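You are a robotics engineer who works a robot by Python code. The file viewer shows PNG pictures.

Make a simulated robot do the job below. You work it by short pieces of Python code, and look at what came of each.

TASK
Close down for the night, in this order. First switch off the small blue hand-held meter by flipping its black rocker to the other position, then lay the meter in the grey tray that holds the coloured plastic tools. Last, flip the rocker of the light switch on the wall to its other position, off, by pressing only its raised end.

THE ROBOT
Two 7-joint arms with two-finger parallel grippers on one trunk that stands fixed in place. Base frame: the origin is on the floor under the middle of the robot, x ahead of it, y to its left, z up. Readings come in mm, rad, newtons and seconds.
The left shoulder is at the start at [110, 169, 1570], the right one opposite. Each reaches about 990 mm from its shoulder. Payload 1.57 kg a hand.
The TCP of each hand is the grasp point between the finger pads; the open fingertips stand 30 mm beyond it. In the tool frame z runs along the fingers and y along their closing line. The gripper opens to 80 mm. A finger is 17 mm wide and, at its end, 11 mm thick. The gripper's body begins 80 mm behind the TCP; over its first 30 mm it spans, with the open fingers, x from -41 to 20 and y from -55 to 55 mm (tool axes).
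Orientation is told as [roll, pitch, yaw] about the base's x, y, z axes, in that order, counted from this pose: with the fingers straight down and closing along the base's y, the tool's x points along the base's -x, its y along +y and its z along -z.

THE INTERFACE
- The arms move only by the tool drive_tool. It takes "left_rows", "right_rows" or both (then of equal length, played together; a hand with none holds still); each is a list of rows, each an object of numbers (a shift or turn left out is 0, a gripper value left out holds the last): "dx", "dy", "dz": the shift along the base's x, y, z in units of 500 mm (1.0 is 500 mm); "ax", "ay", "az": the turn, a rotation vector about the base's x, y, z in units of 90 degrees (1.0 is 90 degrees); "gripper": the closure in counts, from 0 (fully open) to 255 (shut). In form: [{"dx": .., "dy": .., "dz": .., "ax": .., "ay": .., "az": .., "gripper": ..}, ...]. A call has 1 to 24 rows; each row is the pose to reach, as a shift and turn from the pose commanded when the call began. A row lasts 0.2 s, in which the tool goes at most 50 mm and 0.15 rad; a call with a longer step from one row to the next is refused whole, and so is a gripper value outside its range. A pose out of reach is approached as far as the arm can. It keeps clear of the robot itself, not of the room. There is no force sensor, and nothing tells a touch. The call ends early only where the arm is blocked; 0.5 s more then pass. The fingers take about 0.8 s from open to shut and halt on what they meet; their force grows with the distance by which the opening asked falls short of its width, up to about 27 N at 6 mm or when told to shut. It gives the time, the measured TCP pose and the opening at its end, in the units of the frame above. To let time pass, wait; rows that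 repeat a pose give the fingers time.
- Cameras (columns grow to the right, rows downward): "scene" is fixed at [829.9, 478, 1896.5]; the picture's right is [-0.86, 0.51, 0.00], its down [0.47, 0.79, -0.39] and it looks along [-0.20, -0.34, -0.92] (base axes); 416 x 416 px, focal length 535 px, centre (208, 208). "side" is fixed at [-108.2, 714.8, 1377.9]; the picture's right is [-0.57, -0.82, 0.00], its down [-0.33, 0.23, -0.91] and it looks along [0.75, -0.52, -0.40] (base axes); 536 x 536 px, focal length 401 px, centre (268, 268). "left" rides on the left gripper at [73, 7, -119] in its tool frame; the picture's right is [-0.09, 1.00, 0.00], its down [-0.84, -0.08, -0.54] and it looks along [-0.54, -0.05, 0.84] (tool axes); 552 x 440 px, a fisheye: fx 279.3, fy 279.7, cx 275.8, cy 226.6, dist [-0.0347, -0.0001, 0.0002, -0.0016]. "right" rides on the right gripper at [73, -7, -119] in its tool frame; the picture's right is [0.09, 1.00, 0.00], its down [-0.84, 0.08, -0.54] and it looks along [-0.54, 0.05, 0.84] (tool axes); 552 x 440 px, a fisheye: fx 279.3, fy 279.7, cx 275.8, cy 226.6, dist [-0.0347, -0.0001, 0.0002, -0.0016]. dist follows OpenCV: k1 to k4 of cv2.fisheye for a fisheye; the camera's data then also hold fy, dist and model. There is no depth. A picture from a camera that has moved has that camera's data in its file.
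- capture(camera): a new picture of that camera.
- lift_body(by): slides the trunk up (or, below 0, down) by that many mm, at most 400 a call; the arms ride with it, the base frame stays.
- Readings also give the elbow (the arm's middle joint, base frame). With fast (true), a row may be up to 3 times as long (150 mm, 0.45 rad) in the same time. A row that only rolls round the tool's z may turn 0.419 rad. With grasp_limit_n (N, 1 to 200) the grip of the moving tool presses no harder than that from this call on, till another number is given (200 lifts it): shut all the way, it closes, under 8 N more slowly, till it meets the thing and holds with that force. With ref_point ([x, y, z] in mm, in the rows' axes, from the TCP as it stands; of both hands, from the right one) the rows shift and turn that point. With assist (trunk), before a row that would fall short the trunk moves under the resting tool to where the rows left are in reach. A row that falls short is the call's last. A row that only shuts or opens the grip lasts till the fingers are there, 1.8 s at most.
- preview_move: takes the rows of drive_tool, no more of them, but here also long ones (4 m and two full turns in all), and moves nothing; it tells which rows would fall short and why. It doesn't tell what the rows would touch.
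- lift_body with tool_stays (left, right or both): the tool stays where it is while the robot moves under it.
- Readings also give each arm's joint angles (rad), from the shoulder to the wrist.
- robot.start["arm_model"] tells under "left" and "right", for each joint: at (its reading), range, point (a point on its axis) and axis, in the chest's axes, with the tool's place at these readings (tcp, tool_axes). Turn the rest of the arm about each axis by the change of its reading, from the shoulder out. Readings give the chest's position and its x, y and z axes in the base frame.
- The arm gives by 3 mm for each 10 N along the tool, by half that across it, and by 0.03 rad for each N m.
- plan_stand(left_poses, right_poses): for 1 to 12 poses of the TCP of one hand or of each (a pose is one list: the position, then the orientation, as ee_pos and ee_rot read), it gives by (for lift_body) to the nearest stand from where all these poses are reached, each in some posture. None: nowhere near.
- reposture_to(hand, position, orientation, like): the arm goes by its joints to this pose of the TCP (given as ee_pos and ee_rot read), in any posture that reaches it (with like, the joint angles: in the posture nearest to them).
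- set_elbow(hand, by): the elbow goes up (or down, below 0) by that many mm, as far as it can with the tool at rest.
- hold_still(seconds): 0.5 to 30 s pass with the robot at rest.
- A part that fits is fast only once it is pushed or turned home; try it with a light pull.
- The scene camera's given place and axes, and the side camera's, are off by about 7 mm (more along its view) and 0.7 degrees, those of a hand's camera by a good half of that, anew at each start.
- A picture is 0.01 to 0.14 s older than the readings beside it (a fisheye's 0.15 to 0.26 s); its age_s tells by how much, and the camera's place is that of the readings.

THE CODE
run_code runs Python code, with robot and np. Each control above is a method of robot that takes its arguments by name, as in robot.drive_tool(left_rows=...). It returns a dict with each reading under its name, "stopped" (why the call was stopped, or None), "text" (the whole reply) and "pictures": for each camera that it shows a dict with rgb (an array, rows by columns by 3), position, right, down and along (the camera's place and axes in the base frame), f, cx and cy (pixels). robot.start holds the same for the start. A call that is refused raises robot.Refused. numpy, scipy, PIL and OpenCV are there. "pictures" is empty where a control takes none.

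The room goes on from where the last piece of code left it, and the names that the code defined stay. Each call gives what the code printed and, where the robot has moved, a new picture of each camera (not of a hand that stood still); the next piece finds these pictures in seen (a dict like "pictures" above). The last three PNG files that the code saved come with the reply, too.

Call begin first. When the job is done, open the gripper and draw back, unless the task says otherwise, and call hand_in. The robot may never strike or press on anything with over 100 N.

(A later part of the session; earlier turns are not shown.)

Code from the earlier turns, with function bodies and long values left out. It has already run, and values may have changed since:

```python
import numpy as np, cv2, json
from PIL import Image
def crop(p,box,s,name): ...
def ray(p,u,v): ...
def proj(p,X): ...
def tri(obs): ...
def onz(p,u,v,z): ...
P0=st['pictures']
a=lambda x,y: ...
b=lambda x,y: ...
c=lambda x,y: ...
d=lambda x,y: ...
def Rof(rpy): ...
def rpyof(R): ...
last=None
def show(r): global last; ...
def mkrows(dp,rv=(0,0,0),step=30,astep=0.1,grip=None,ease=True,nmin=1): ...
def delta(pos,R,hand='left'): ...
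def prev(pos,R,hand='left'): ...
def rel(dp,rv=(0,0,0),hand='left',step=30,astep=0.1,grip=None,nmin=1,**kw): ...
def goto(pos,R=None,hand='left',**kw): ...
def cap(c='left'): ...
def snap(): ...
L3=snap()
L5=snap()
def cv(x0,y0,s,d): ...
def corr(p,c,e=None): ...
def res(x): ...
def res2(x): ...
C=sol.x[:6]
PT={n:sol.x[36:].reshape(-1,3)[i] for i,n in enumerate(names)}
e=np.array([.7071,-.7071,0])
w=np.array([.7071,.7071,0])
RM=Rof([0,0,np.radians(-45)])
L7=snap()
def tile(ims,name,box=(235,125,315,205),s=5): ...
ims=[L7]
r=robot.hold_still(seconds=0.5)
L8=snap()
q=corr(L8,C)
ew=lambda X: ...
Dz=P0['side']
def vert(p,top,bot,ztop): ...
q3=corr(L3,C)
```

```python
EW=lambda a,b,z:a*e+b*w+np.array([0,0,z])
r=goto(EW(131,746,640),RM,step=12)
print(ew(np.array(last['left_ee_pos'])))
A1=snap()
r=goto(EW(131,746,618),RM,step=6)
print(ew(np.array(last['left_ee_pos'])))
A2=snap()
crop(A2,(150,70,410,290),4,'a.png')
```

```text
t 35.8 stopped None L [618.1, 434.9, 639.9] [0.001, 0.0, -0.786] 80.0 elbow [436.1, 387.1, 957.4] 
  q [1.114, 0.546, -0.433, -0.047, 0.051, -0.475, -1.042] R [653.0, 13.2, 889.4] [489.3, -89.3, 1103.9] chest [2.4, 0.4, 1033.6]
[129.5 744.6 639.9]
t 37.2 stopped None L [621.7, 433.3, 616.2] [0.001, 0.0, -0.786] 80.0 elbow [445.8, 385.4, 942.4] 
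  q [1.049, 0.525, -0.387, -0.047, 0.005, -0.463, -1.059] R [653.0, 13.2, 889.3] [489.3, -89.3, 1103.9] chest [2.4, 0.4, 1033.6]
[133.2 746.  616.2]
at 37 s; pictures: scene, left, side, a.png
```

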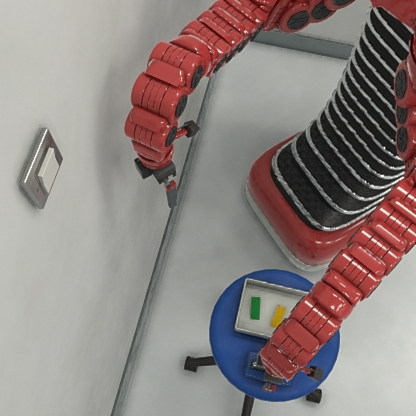

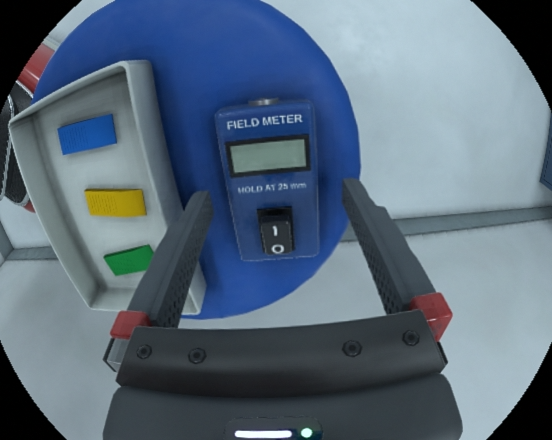

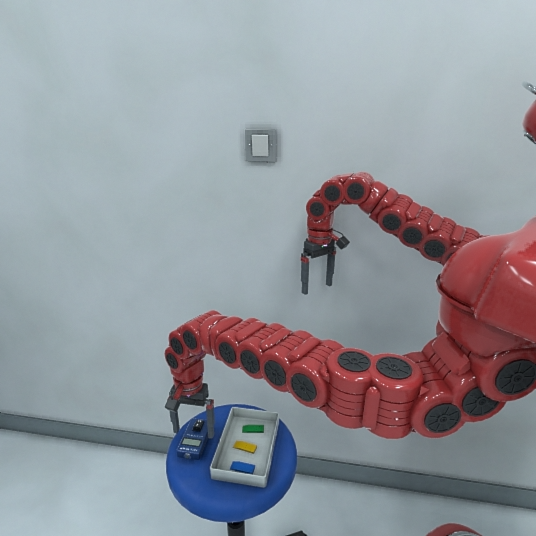

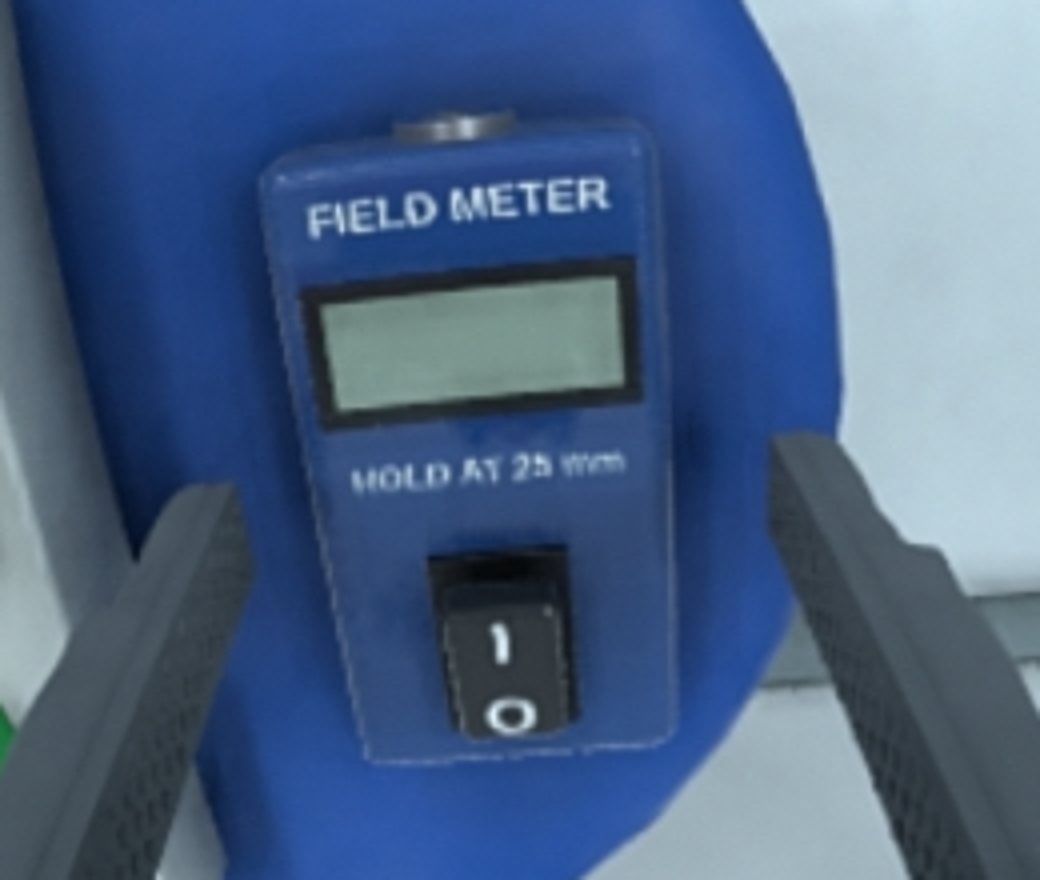

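```python
r=rel(EW(-1,-1.5,-23),step=5)
print(ew(np.array(last['left_ee_pos'])))
A3=snap()
r=robot.drive_tool(left_rows=[{'gripper':255}],grasp_limit_n=20); show(r)
r=robot.hold_still(seconds=0.5); show(r)
A4=snap(); zg=last['left_ee_pos'][2]
print(ew(np.array(last['left_ee_pos'])))
crop(A4,(150,70,410,320),4,'a.png')
crop(cap('side'),(150,380,310,510),6,'b.png')
```

```text
t 38.6 stopped None L [619.4, 433.6, 595.3] [-0.001, 0.0, -0.786] 80.0 elbow [445.9, 386.4, 926.3] 
  q [1.021, 0.513, -0.367, -0.052, -0.023, -0.445, -1.066] R [653.1, 13.3, 889.3] [489.3, -89.3, 1103.9] chest [2.5, 0.3, 1033.6]
[131.4 744.6 595.3]
t 40.2 stopped None L [619.9, 433.8, 595.3] [-0.001, 0.002, -0.786] 57.6 elbow [444.5, 385.1, 927.0] 
  q [1.014, 0.511, -0.363, -0.051, -0.026, -0.447, -1.068] R [653.0, 13.0, 889.3] [489.3, -89.3, 1103.9] chest [2.3, 0.1, 1033.7]
t 40.7 stopped None L [619.8, 434.0, 595.3] [-0.001, 0.002, -0.786] 57.6 elbow [444.5, 385.1, 927.0] 
  q [1.012, 0.511, -0.361, -0.051, -0.026, -0.447, -1.068] R [652.9, 13.2, 889.4] [489.3, -89.3, 1103.9] chest [2.2, 0.2, 1033.6]
[131.4 745.1 595.3]
at 41 s; pictures: scene, left, side, a.png, b.png
```

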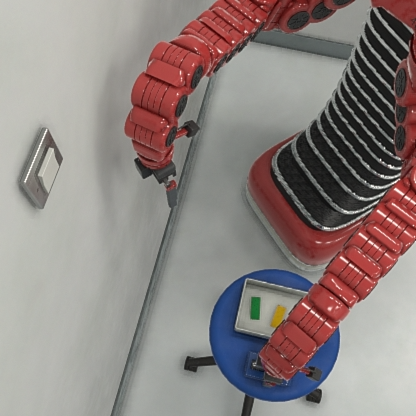

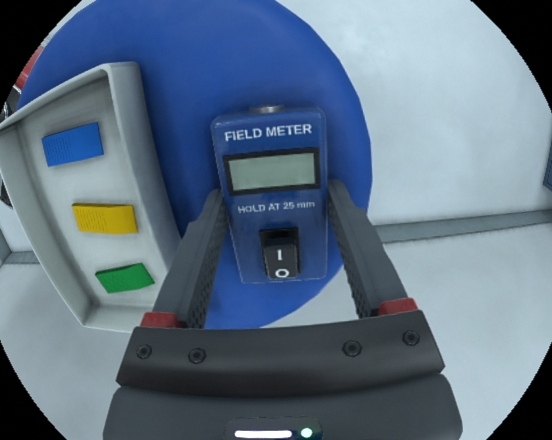

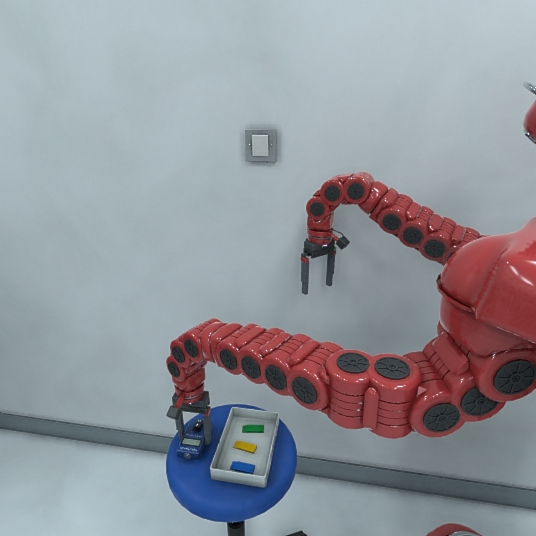

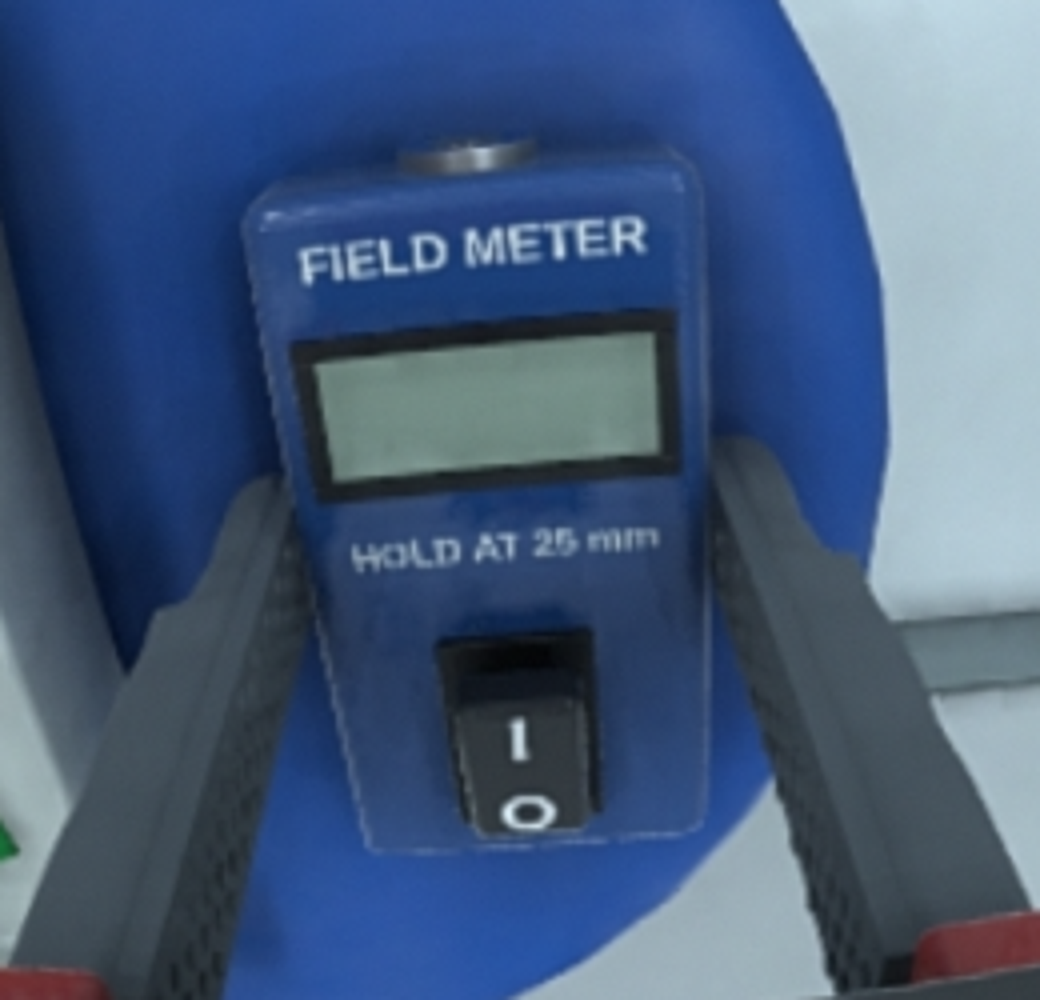

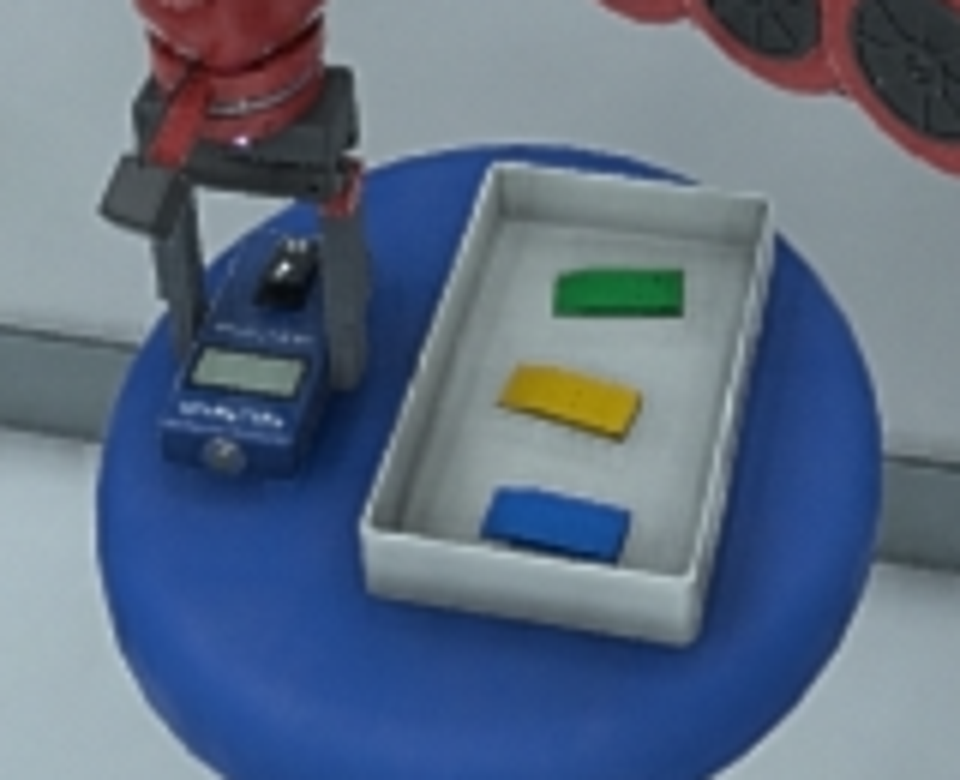

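```python
r=rel([0,0,70],step=8)
A5=snap()
prev(EW(158,606,665),RM)
prev(EW(158,606,600),RM)
crop(A5,(150,70,410,320),4,'a.png')
```

```text
t 43.0 stopped None L [621.6, 434.9, 664.2] [-0.002, 0.002, -0.783] 57.6 elbow [438.3, 385.1, 974.9] 
  q [1.127, 0.56, -0.443, -0.038, 0.084, -0.494, -1.035] R [653.1, 13.3, 889.3] [489.3, -89.3, 1103.9] chest [2.5, 0.4, 1033.6]
left hand would fall short: row 2, 3, 4 (row 2: joint 2, 3 at its end (1 is at the shoulder); short by 21.0 mm and 0.0 rad; the last pose is in reach with the trunk moved by 50.0 mm; with assist the robot looks for a place from which the rows are in reach)
every row is in reach
at 43 s; pictures: scene, left, side, a.png
```

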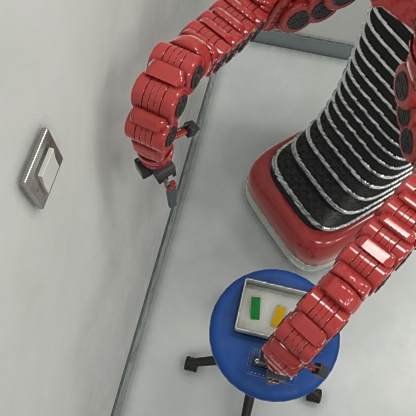

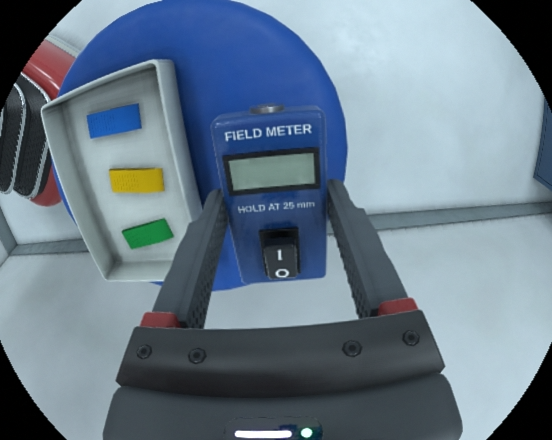

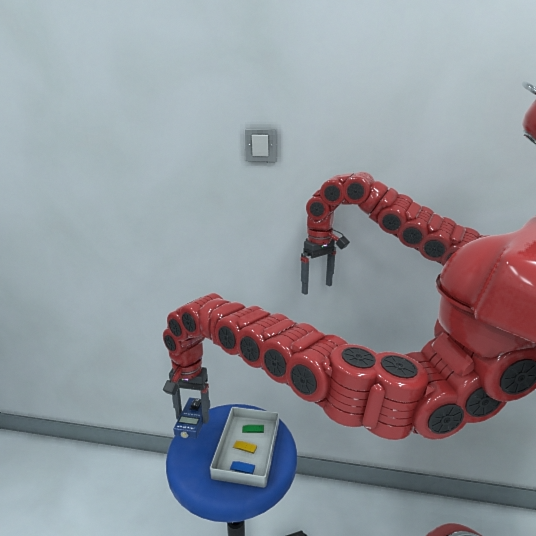

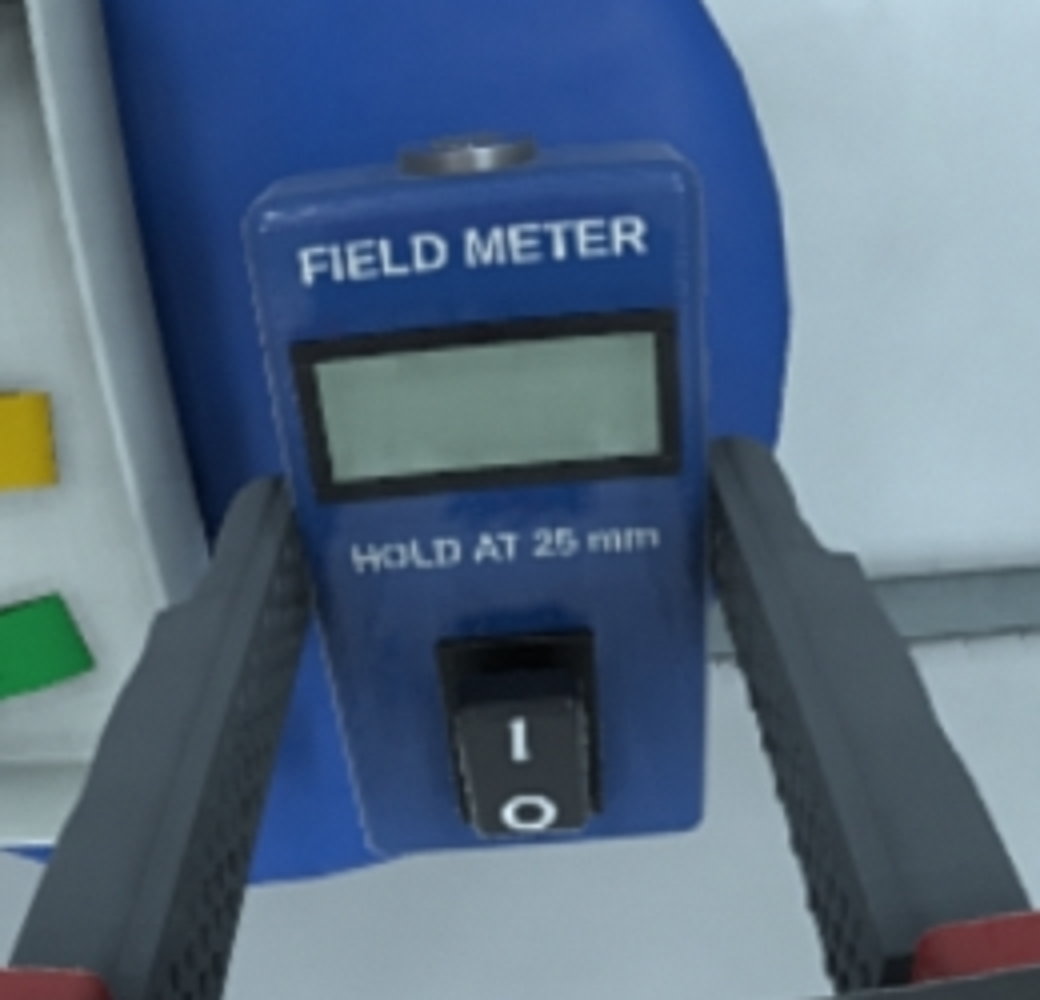

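```python
r=robot.lift_body(by=100); show(r)
prev(EW(156,606,665),RM)
prev(EW(156,606,600),RM)
```

```text
t 44.7 stopped None L [622.0, 435.3, 762.9] [-0.003, 0.004, -0.784] 57.6 elbow [436.3, 388.2, 1070.1] 
  q [1.127, 0.553, -0.443, -0.033, 0.07, -0.499, -1.033] R [655.1, 14.1, 990.1] [488.8, -87.8, 1206.1] chest [3.8, 1.2, 1134.7]
every row is in reach
every row is in reach
at 45 s; pictures: scene, right, left, side
```

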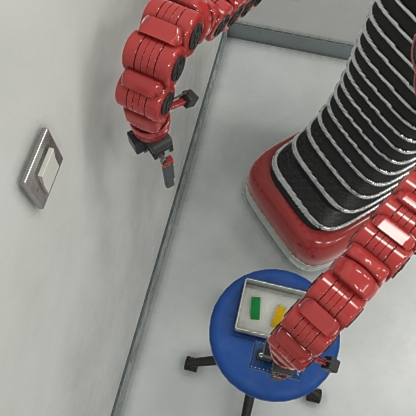

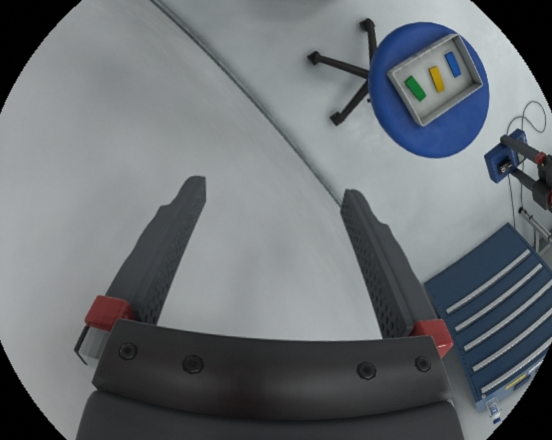

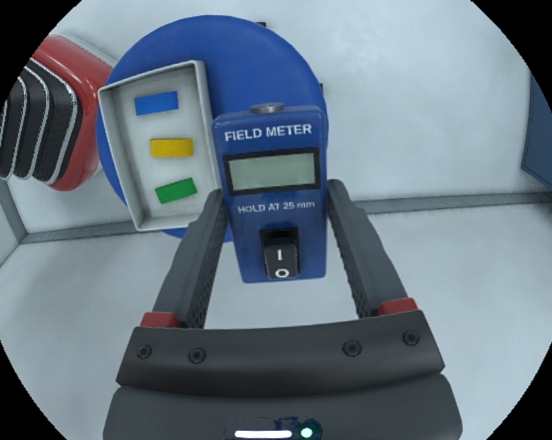

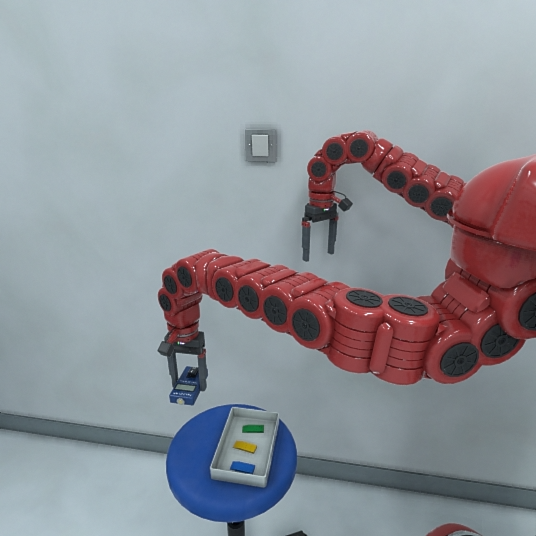

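```python
r=goto(EW(155,606,670),RM,step=12)
print(ew(np.array(last['left_ee_pos'])))
r=goto(EW(155,606,640),RM,step=6)
print(ew(np.array(last['left_ee_pos'])))
A6=snap()
im=Image.fromarray(A6['rgb']).resize((1104,880),Image.BICUBIC); im=np.array(im)
q=corr(A6,C)
for n in PT:
    if n[0] in 'tgyb':
        u=(proj(q,PT[n])+.5)*2; cv2.circle(im,(int(u[0]),int(u[1])),3,(255,0,0),-1)
Image.fromarray(im).save('a.png')
crop(cap('side'),(150,360,310,510),6,'b.png')
```

```text
t 49.1 stopped None L [536.3, 317.0, 672.7] [-0.002, 0.0, -0.784] 57.6 elbow [385.9, 190.3, 901.5] 
  q [0.768, 0.148, -0.511, 0.38, -1.002, -0.663, -1.504] R [654.6, 13.6, 990.1] [487.6, -87.2, 1205.2] chest [3.5, -0.0, 1146.2]
[155.1 603.4 672.7]
t 50.8 stopped None L [539.6, 319.3, 640.4] [0.006, -0.006, -0.784] 57.6 elbow [385.3, 195.8, 885.4] 
  q [0.82, 0.136, -0.496, 0.353, -0.935, -0.627, -1.463] R [654.6, 13.6, 990.4] [487.6, -87.2, 1205.2] chest [3.5, -0.1, 1146.2]
[155.8 607.3 640.4]
at 51 s; pictures: scene, left, side, a.png, b.png
```

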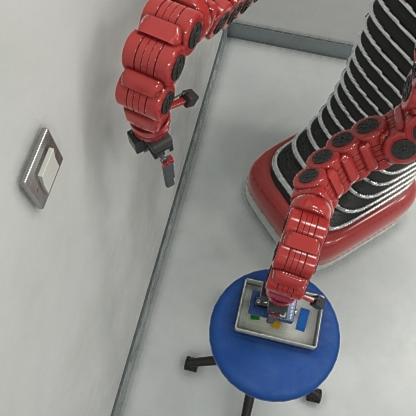

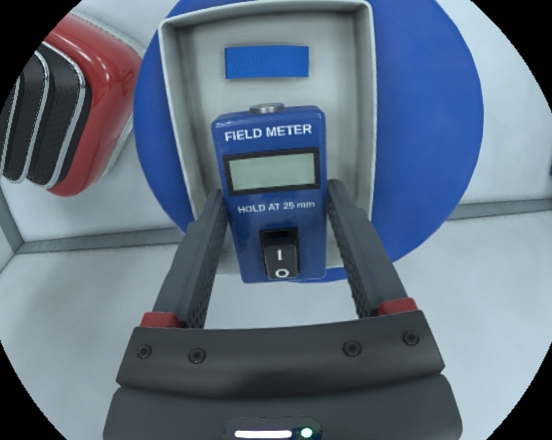

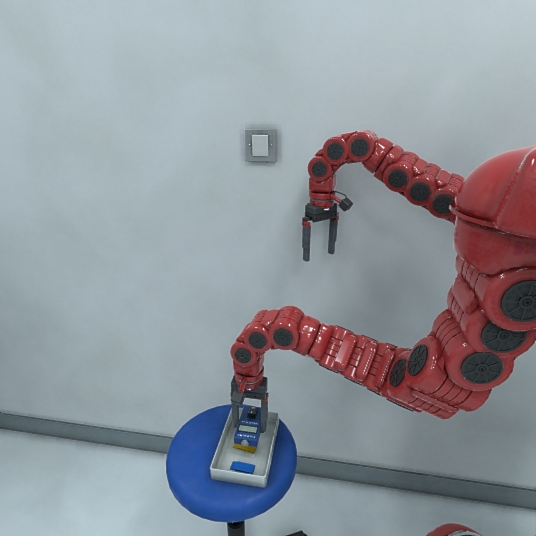

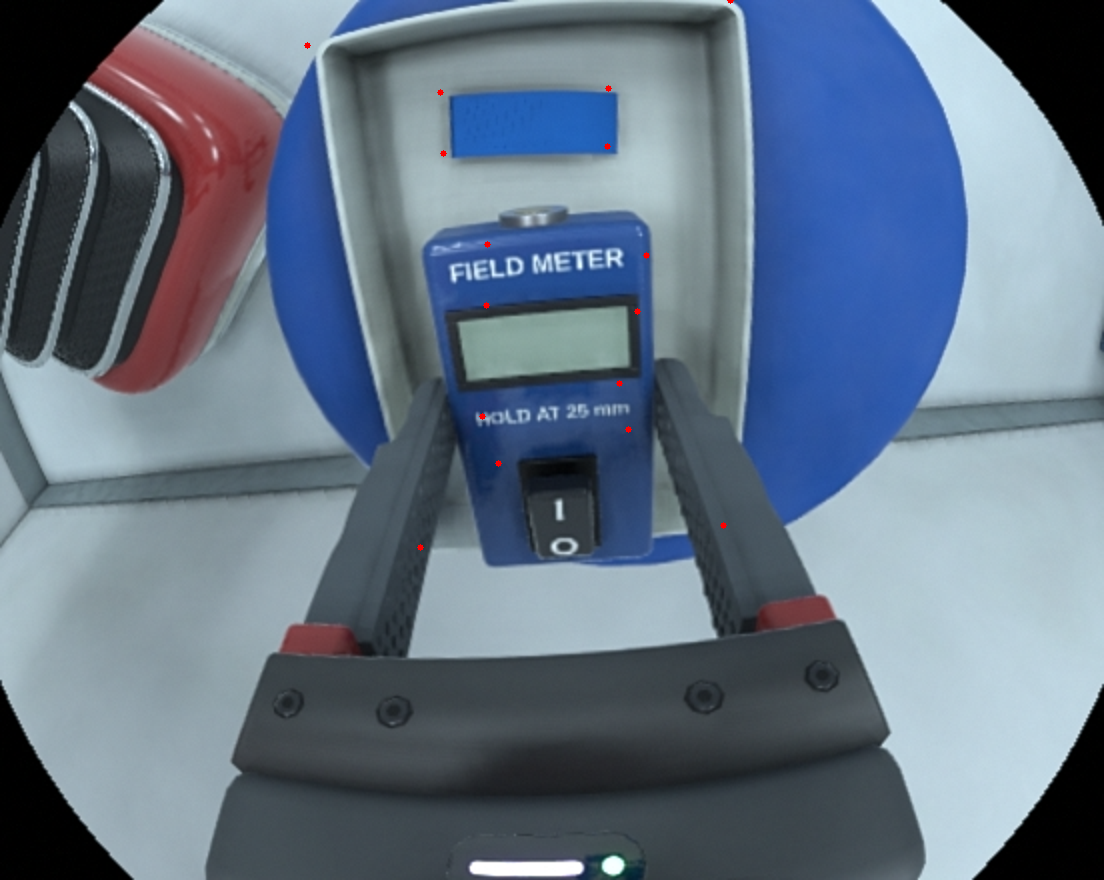

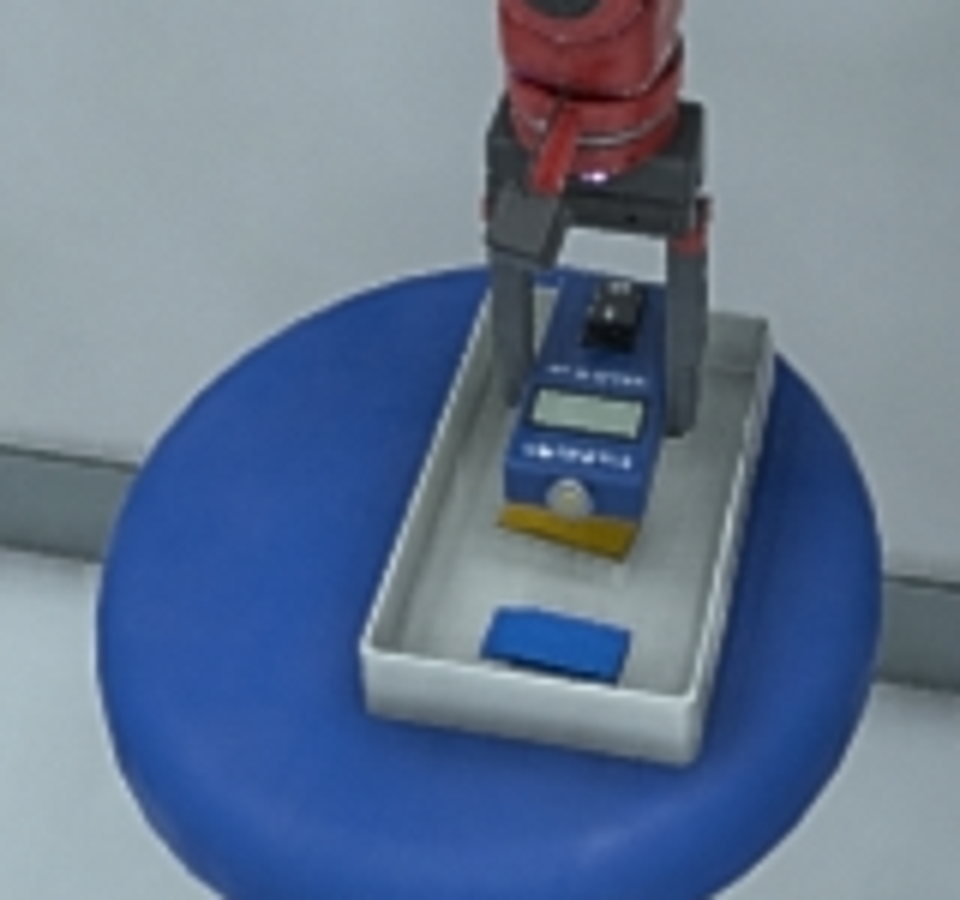

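```python
r=rel(EW(0,1,-29),step=4)
print(ew(np.array(last['left_ee_pos'])))
ims=[snap()]
def track(p0,p1,box):
    g=lambda p:cv2.cvtColor(p['rgb'],cv2.COLOR_RGB2GRAY).astype(np.float32)
    x0,y0,x1,y1=box; T=g(p0)[y0:y1,x0:x1]; m=12; I=g(p1)[max(0,y0-m):y1+m,x0-m:x1+m]
    s=cv2.matchTemplate(I,T,cv2.TM_CCOEFF_NORMED); j,i=np.unravel_index(s.argmax(),s.shape)
    def sub(a,b,c): return 0.5*(a-c)/(a-2*b+c)
    try: di=sub(*s[j,i-1:i+2]); dj=sub(*s[j-1:j+2,i])
    except Exception: di=dj=0
    return round(float(i+di-m),2),round(float(j+dj-(y0-max(0,y0-m))),2)
for i in range(3):
    r=rel([0,0,-2],nmin=2); ims.append(snap())
    print(ew(np.array(last['left_ee_pos'])),'meter',track(ims[0],ims[-1],(222,120,318,195)),'rocker',track(ims[0],ims[-1],(255,225,305,280)),'tray',track(ims[0],ims[-1],(205,35,325,90)))
crop(ims[-1],(120,0,440,320),3,'a.png')
```

```text
t 53.1 stopped None L [539.0, 320.4, 610.1] [0.006, -0.004, -0.784] 57.6 elbow [378.5, 200.3, 870.1] 
  q [0.86, 0.131, -0.476, 0.326, -0.881, -0.595, -1.422] R [654.3, 14.5, 989.8] [487.6, -87.2, 1205.2] chest [3.4, -0.1, 1146.2]
[154.6 607.7 610.1]
t 53.8 stopped None L [539.5, 320.5, 608.2] [0.006, -0.006, -0.784] 57.6 elbow [378.8, 205.1, 871.9] 
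  q [0.869, 0.133, -0.475, 0.321, -0.873, -0.593, -1.414] R [654.3, 14.5, 989.8] [487.6, -87.2, 1205.2] chest [3.5, -0.1, 1146.2]
[154.9 608.1 608.2] meter (0.0, 0.01) rocker (-0.0, -0.0) tray (-2.29, -0.67)
t 54.8 stopped None L [541.9, 321.0, 605.4] [0.008, -0.006, -0.784] 57.6 elbow [377.7, 204.8, 870.1] 
  q [0.874, 0.133, -0.473, 0.318, -0.866, -0.59, -1.408] R [654.3, 14.5, 989.8] [487.6, -87.2, 1205.2] chest [3.5, -0.1, 1146.2]
[156.2 610.2 605.4] meter (0.0, 0.0) rocker (-0.0, -0.0) tray (-4.37, -0.36)
t 55.7 stopped None L [540.7, 320.6, 604.9] [0.006, -0.004, -0.784] 57.6 elbow [374.0, 205.0, 867.1] 
  q [0.873, 0.131, -0.471, 0.318, -0.866, -0.59, -1.41] R [654.2, 14.5, 989.8] [487.6, -87.2, 1205.2] chest [3.4, -0.2, 1146.2]
[155.6 609.  604.9] meter (0.0, 0.0) rocker (-0.0, -0.0) tray (-3.31, -0.54)
at 56 s; pictures: scene, left, side, a.png
```

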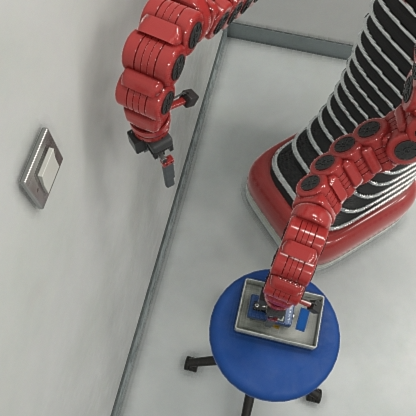

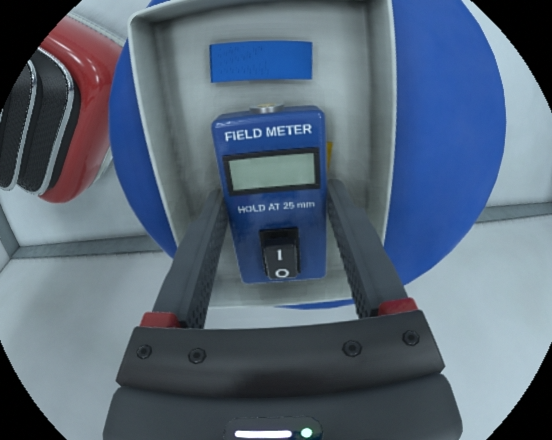

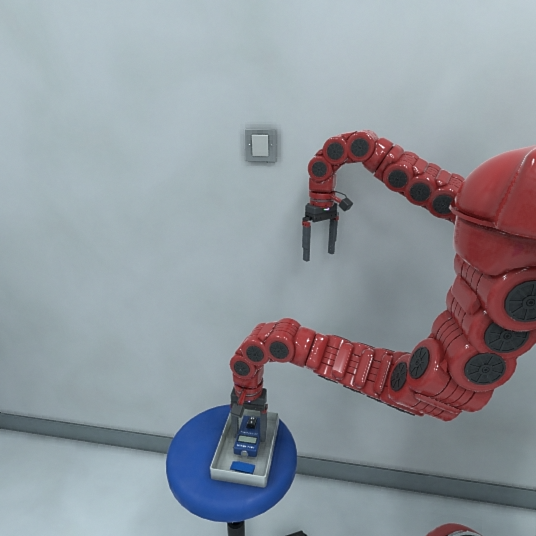

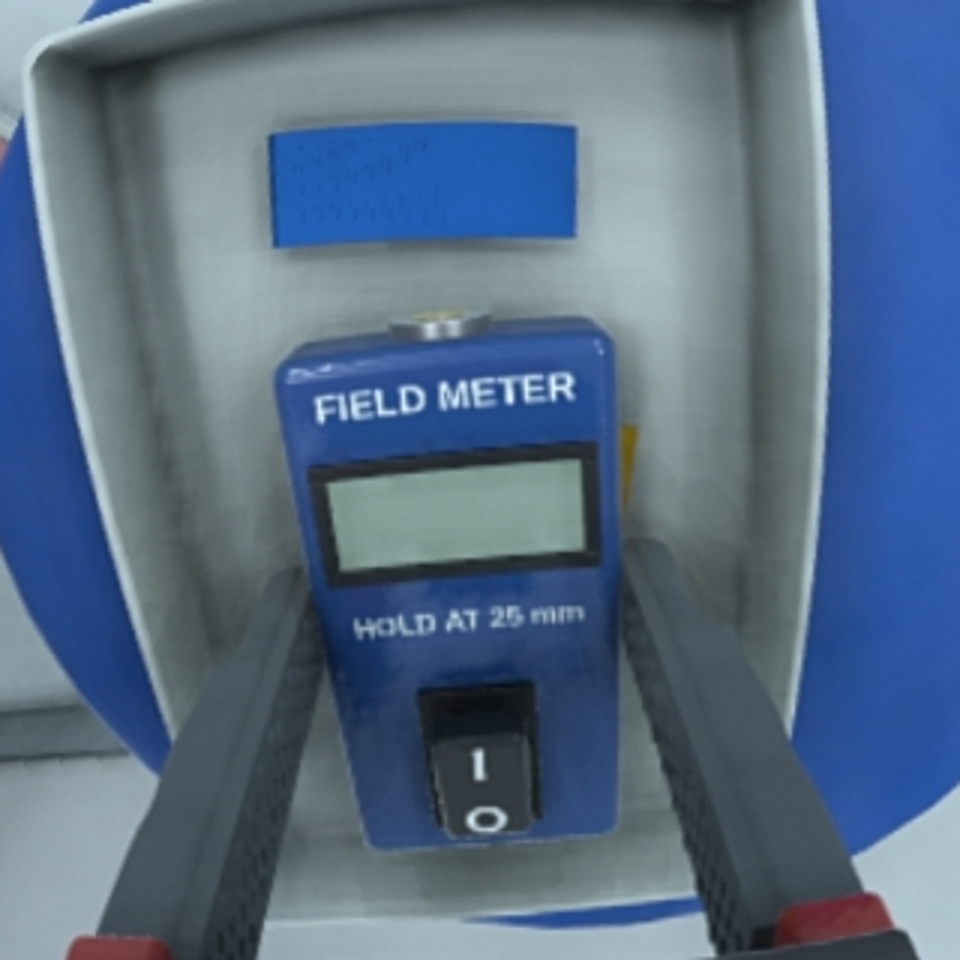

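```python
for i in range(3):
    z0=last['left_ee_pos'][2]
    r=rel([0,0,-1.5],nmin=2); ims.append(snap())
    m=track(ims[0],ims[-1],(222,120,318,195)); k=track(ims[0],ims[-1],(255,225,305,280))
    print(ew(np.array(last['left_ee_pos'])),'meter',m,'rocker',k,'tray',track(ims[0],ims[-1],(205,35,325,90)))
    if max(np.abs(m+k))>0.1: break
crop(ims[-1],(120,0,440,320),3,'a.png')
crop(cap('side'),(190,380,300,500),8,'b.png')
```

```text
t 56.2 stopped None L [540.7, 320.5, 604.5] [0.004, -0.004, -0.784] 57.6 elbow [376.6, 207.5, 866.0] 
  q [0.876, 0.133, -0.471, 0.314, -0.862, -0.59, -1.403] R [653.9, 14.4, 990.0] [487.6, -87.2, 1205.2] chest [2.0, 0.5, 1146.7]
[155.7 609.  604.5] meter (0.01, 0.0) rocker (0.0, -0.0) tray (-2.44, 0.14)
t 56.7 stopped None L [540.8, 320.4, 604.5] [0.003, -0.004, -0.784] 57.6 elbow [376.6, 207.5, 866.0] 
  q [0.876, 0.134, -0.471, 0.314, -0.862, -0.59, -1.401] R [653.9, 14.3, 990.0] [488.6, -91.7, 1212.4] chest [1.9, 0.4, 1146.7]
[155.8 609.  604.5] meter (0.01, 0.0) rocker (0.0, -0.0) tray (-2.33, -0.12)
t 57.3 stopped None L [540.4, 320.3, 604.2] [0.003, -0.004, -0.784] 57.6 elbow [376.6, 207.5, 866.0] 
  q [0.878, 0.134, -0.471, 0.312, -0.86, -0.59, -1.398] R [653.8, 14.1, 990.0] [488.6, -91.7, 1212.4] chest [1.7, 0.2, 1146.7]
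[155.6 608.6 604.2] meter (0.0, 0.0) rocker (-0.0, 0.0) tray (-2.3, -0.54)
at 57 s; pictures: scene, side, a.png, b.png
```

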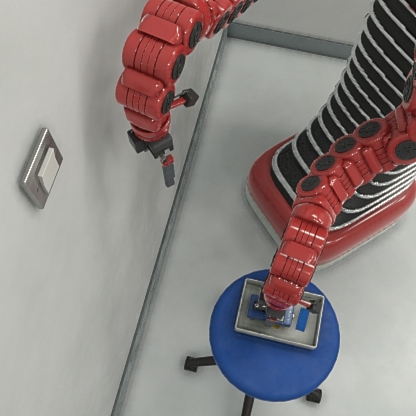

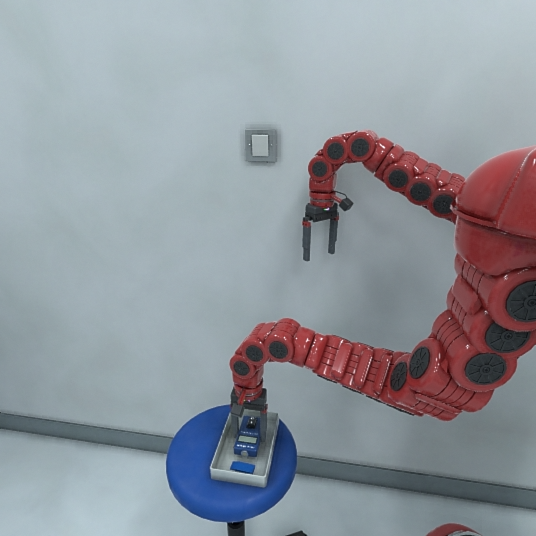

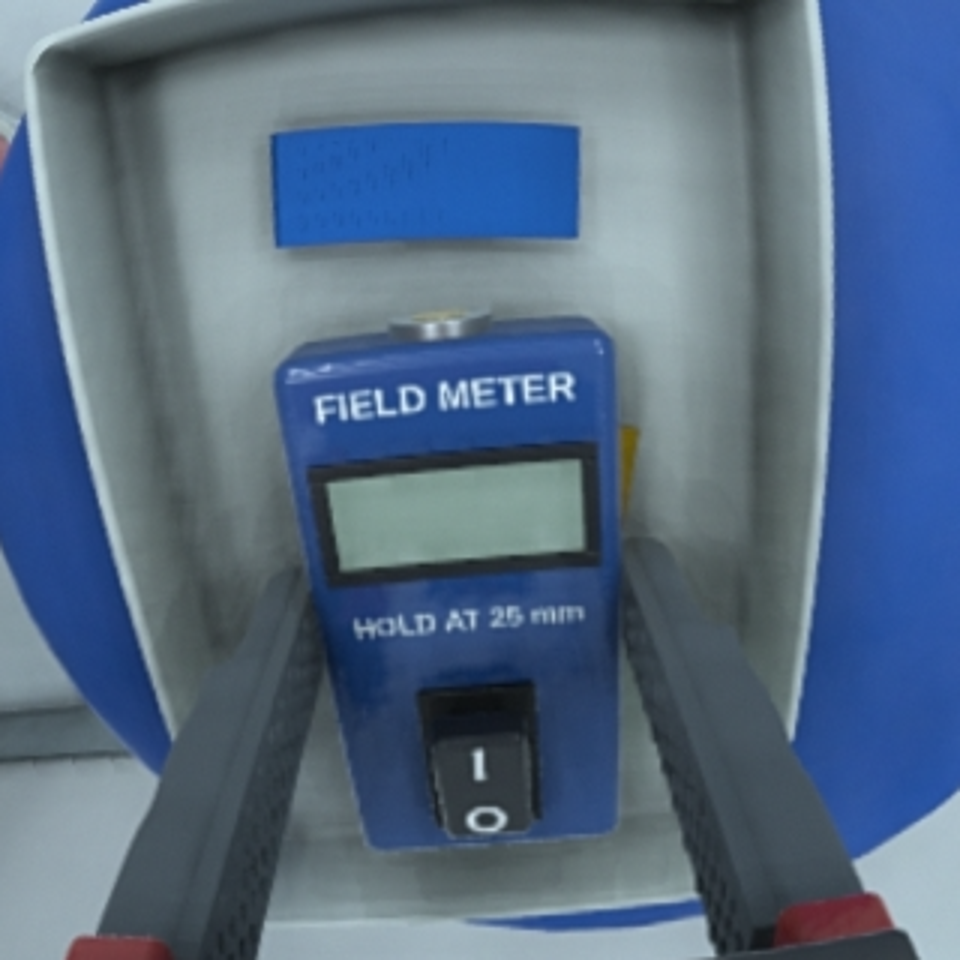

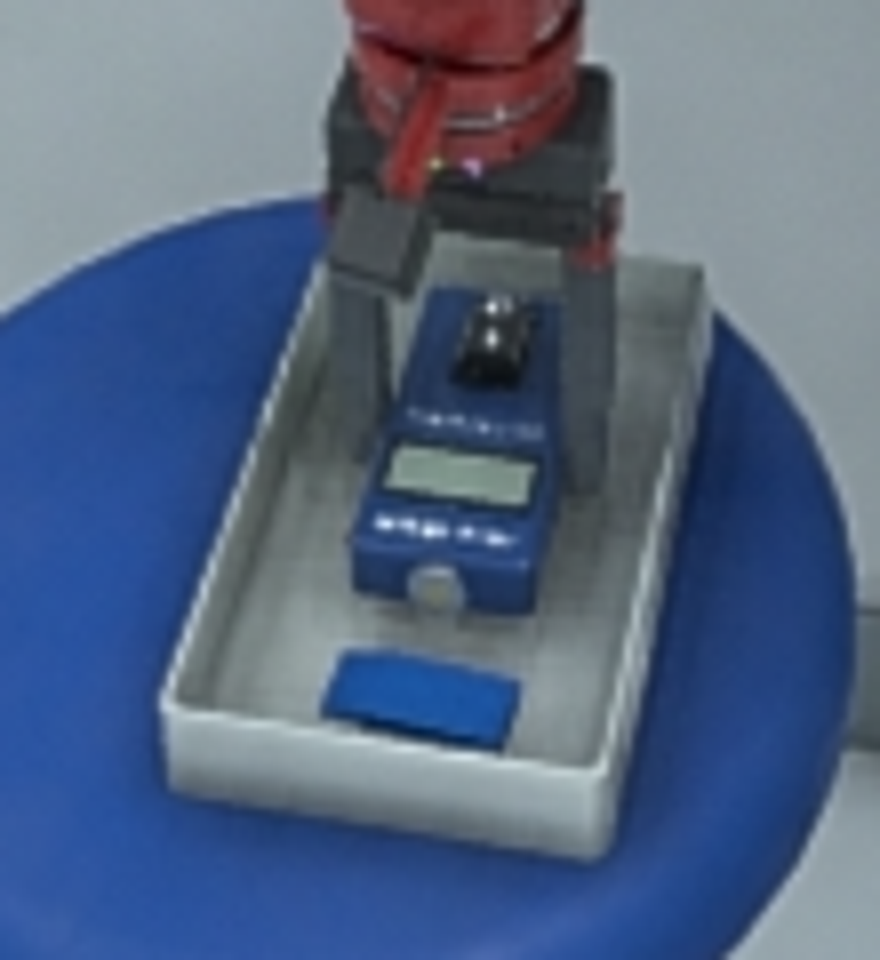

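```python
r=rel([0,0,3],nmin=2)
r=robot.drive_tool(left_rows=[{'gripper':g} for g in (70,60,50,40,28,28,28)]); show(r)
B1=snap()
print('meter',track(ims[0],B1,(222,120,318,195)))
r=rel([0,0,60],step=6)
B2=snap()
crop(B2,(120,0,440,320),3,'a.png')
crop(cap('side'),(190,380,300,500),8,'b.png')
```

```text
t 57.8 stopped None L [540.6, 320.2, 604.4] [0.003, -0.002, -0.782] 57.6 elbow [376.6, 207.5, 866.0] 
  q [0.876, 0.134, -0.471, 0.314, -0.86, -0.59, -1.398] R [654.1, 14.3, 989.8] [488.6, -91.7, 1212.4] chest [2.0, 0.4, 1146.5]
t 59.6 stopped None L [541.7, 320.0, 602.8] [0.008, 0.0, -0.782] 71.6 elbow [377.5, 206.5, 868.4] 
  q [0.871, 0.133, -0.469, 0.314, -0.862, -0.588, -1.396] R [654.2, 14.5, 989.9] [488.6, -91.7, 1212.4] chest [2.5, 0.7, 1146.6]
meter (0.6, 0.79)
t 62.1 stopped None L [541.9, 320.6, 663.9] [0.008, 0.0, -0.782] 71.6 elbow [387.8, 195.1, 893.2] 
  q [0.761, 0.152, -0.483, 0.375, -0.941, -0.658, -1.48] R [654.3, 14.5, 989.9] [488.6, -91.7, 1212.4] chest [2.5, 0.6, 1146.6]
at 62 s; pictures: scene, left, side, a.png, b.png
```

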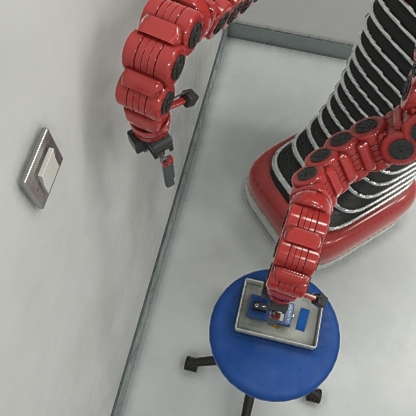

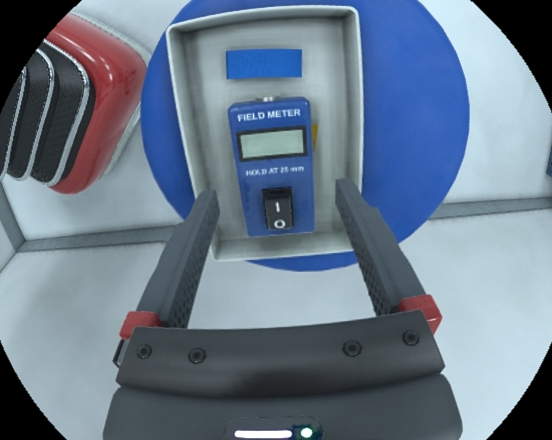

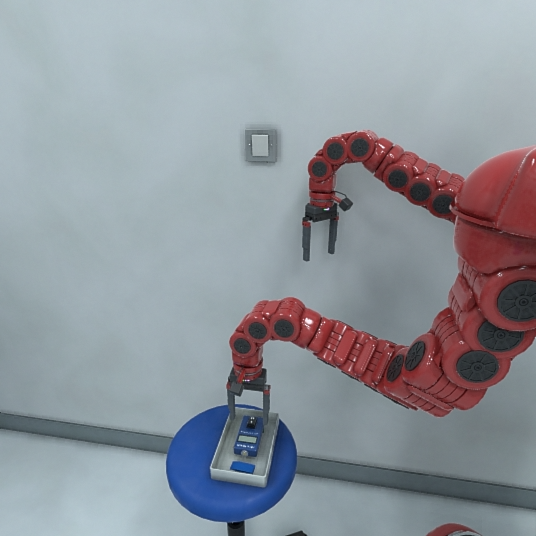

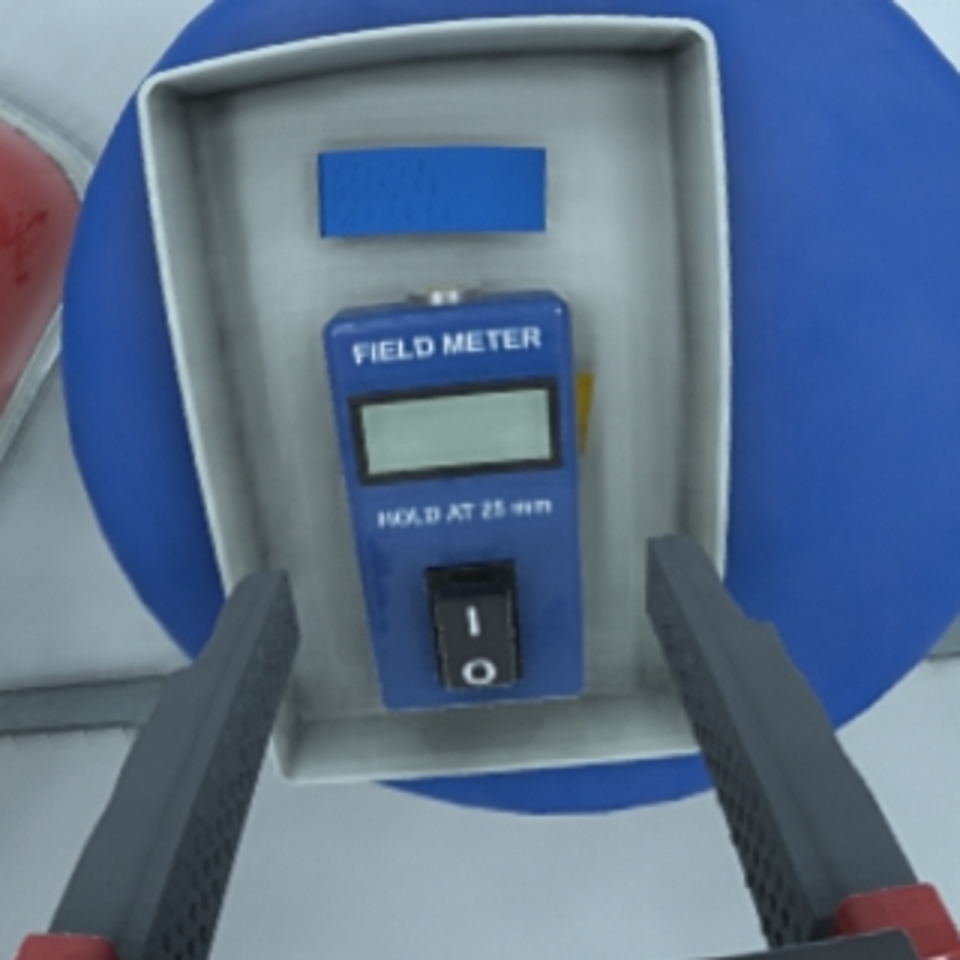

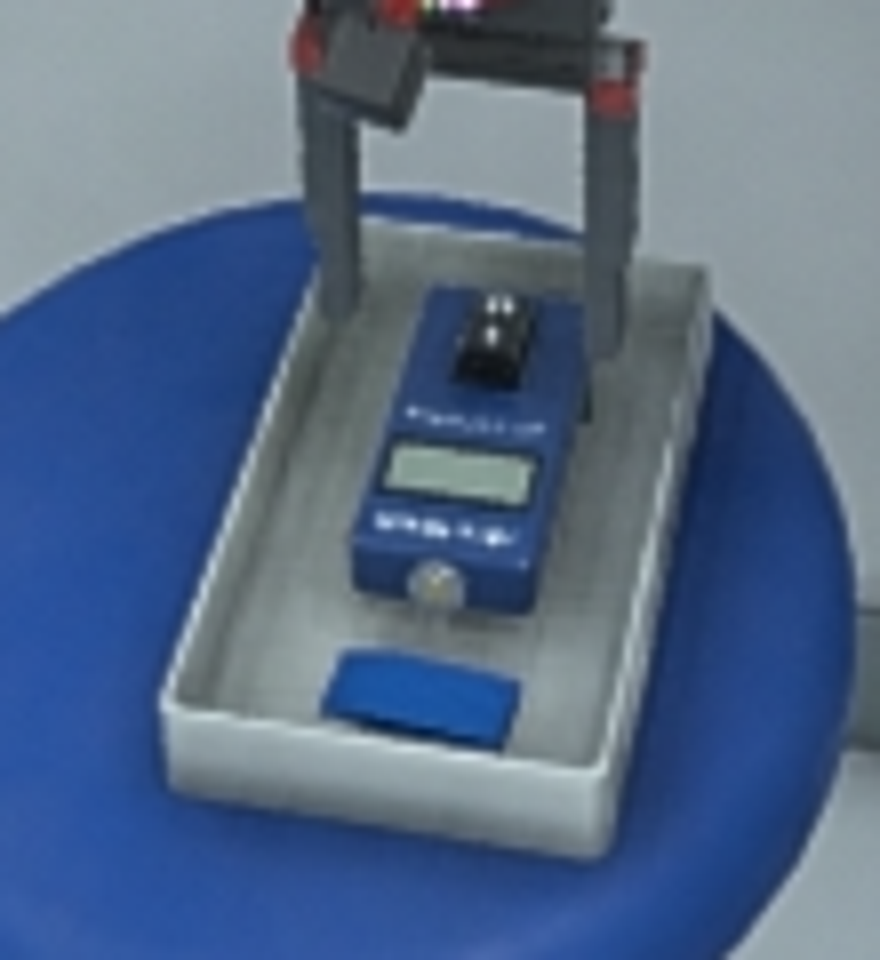

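```python
r=robot.lift_body(by=250); show(r)
a_=np.radians(-44); nin=np.array([np.cos(a_),np.sin(a_),0]); tw=np.array([-np.sin(a_),np.cos(a_),0]); up=np.array([0,0,1.])
SW=np.array([848,75,1241.])
RW=np.array([-up,tw,nin]).T; print(np.linalg.det(RW),rpyof(RW))
RW2=np.array([up,-tw,nin]).T
import warnings; warnings.filterwarnings('ignore')
for R in (RW,RW2):
    ps=[[float(v) for v in np.r_[SW-nin*d+up*18,rpyof(R)]] for d in (150,90,30)]
    print(robot.plan_stand(left_poses=ps)['text'])
prev(SW-nin*150+up*18,RW)
```

```text
t 65.9 stopped None L [540.6, 322.1, 912.7] [0.006, 0.002, -0.782] 71.6 elbow [387.9, 196.5, 1149.0] 
  q [0.791, 0.148, -0.504, 0.368, -0.974, -0.651, -1.484] R [653.6, 12.6, 1239.3] [490.1, -88.3, 1455.1] chest [4.3, 0.8, 1393.8]
solution.py:74: UserWarning: Gimbal lock detected. Setting third angle to zero since it is not possible to uniquely determine all angles.
1.0 [-0.76794487 -1.57079633  0.        ]
by: 0.0
by: 0.0
left hand would fall short: row 4, 5, 6, 7, 8, 9, 10, 11, 12 (row 4: joint 3, 6 at its end (1 is at the shoulder); short by 29.0 mm and 0.105 rad; another posture of the arm reaches the last pose; with assist the robot looks for a place from which the rows are in reach)
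at 66 s; pictures: scene, right, left, side
```

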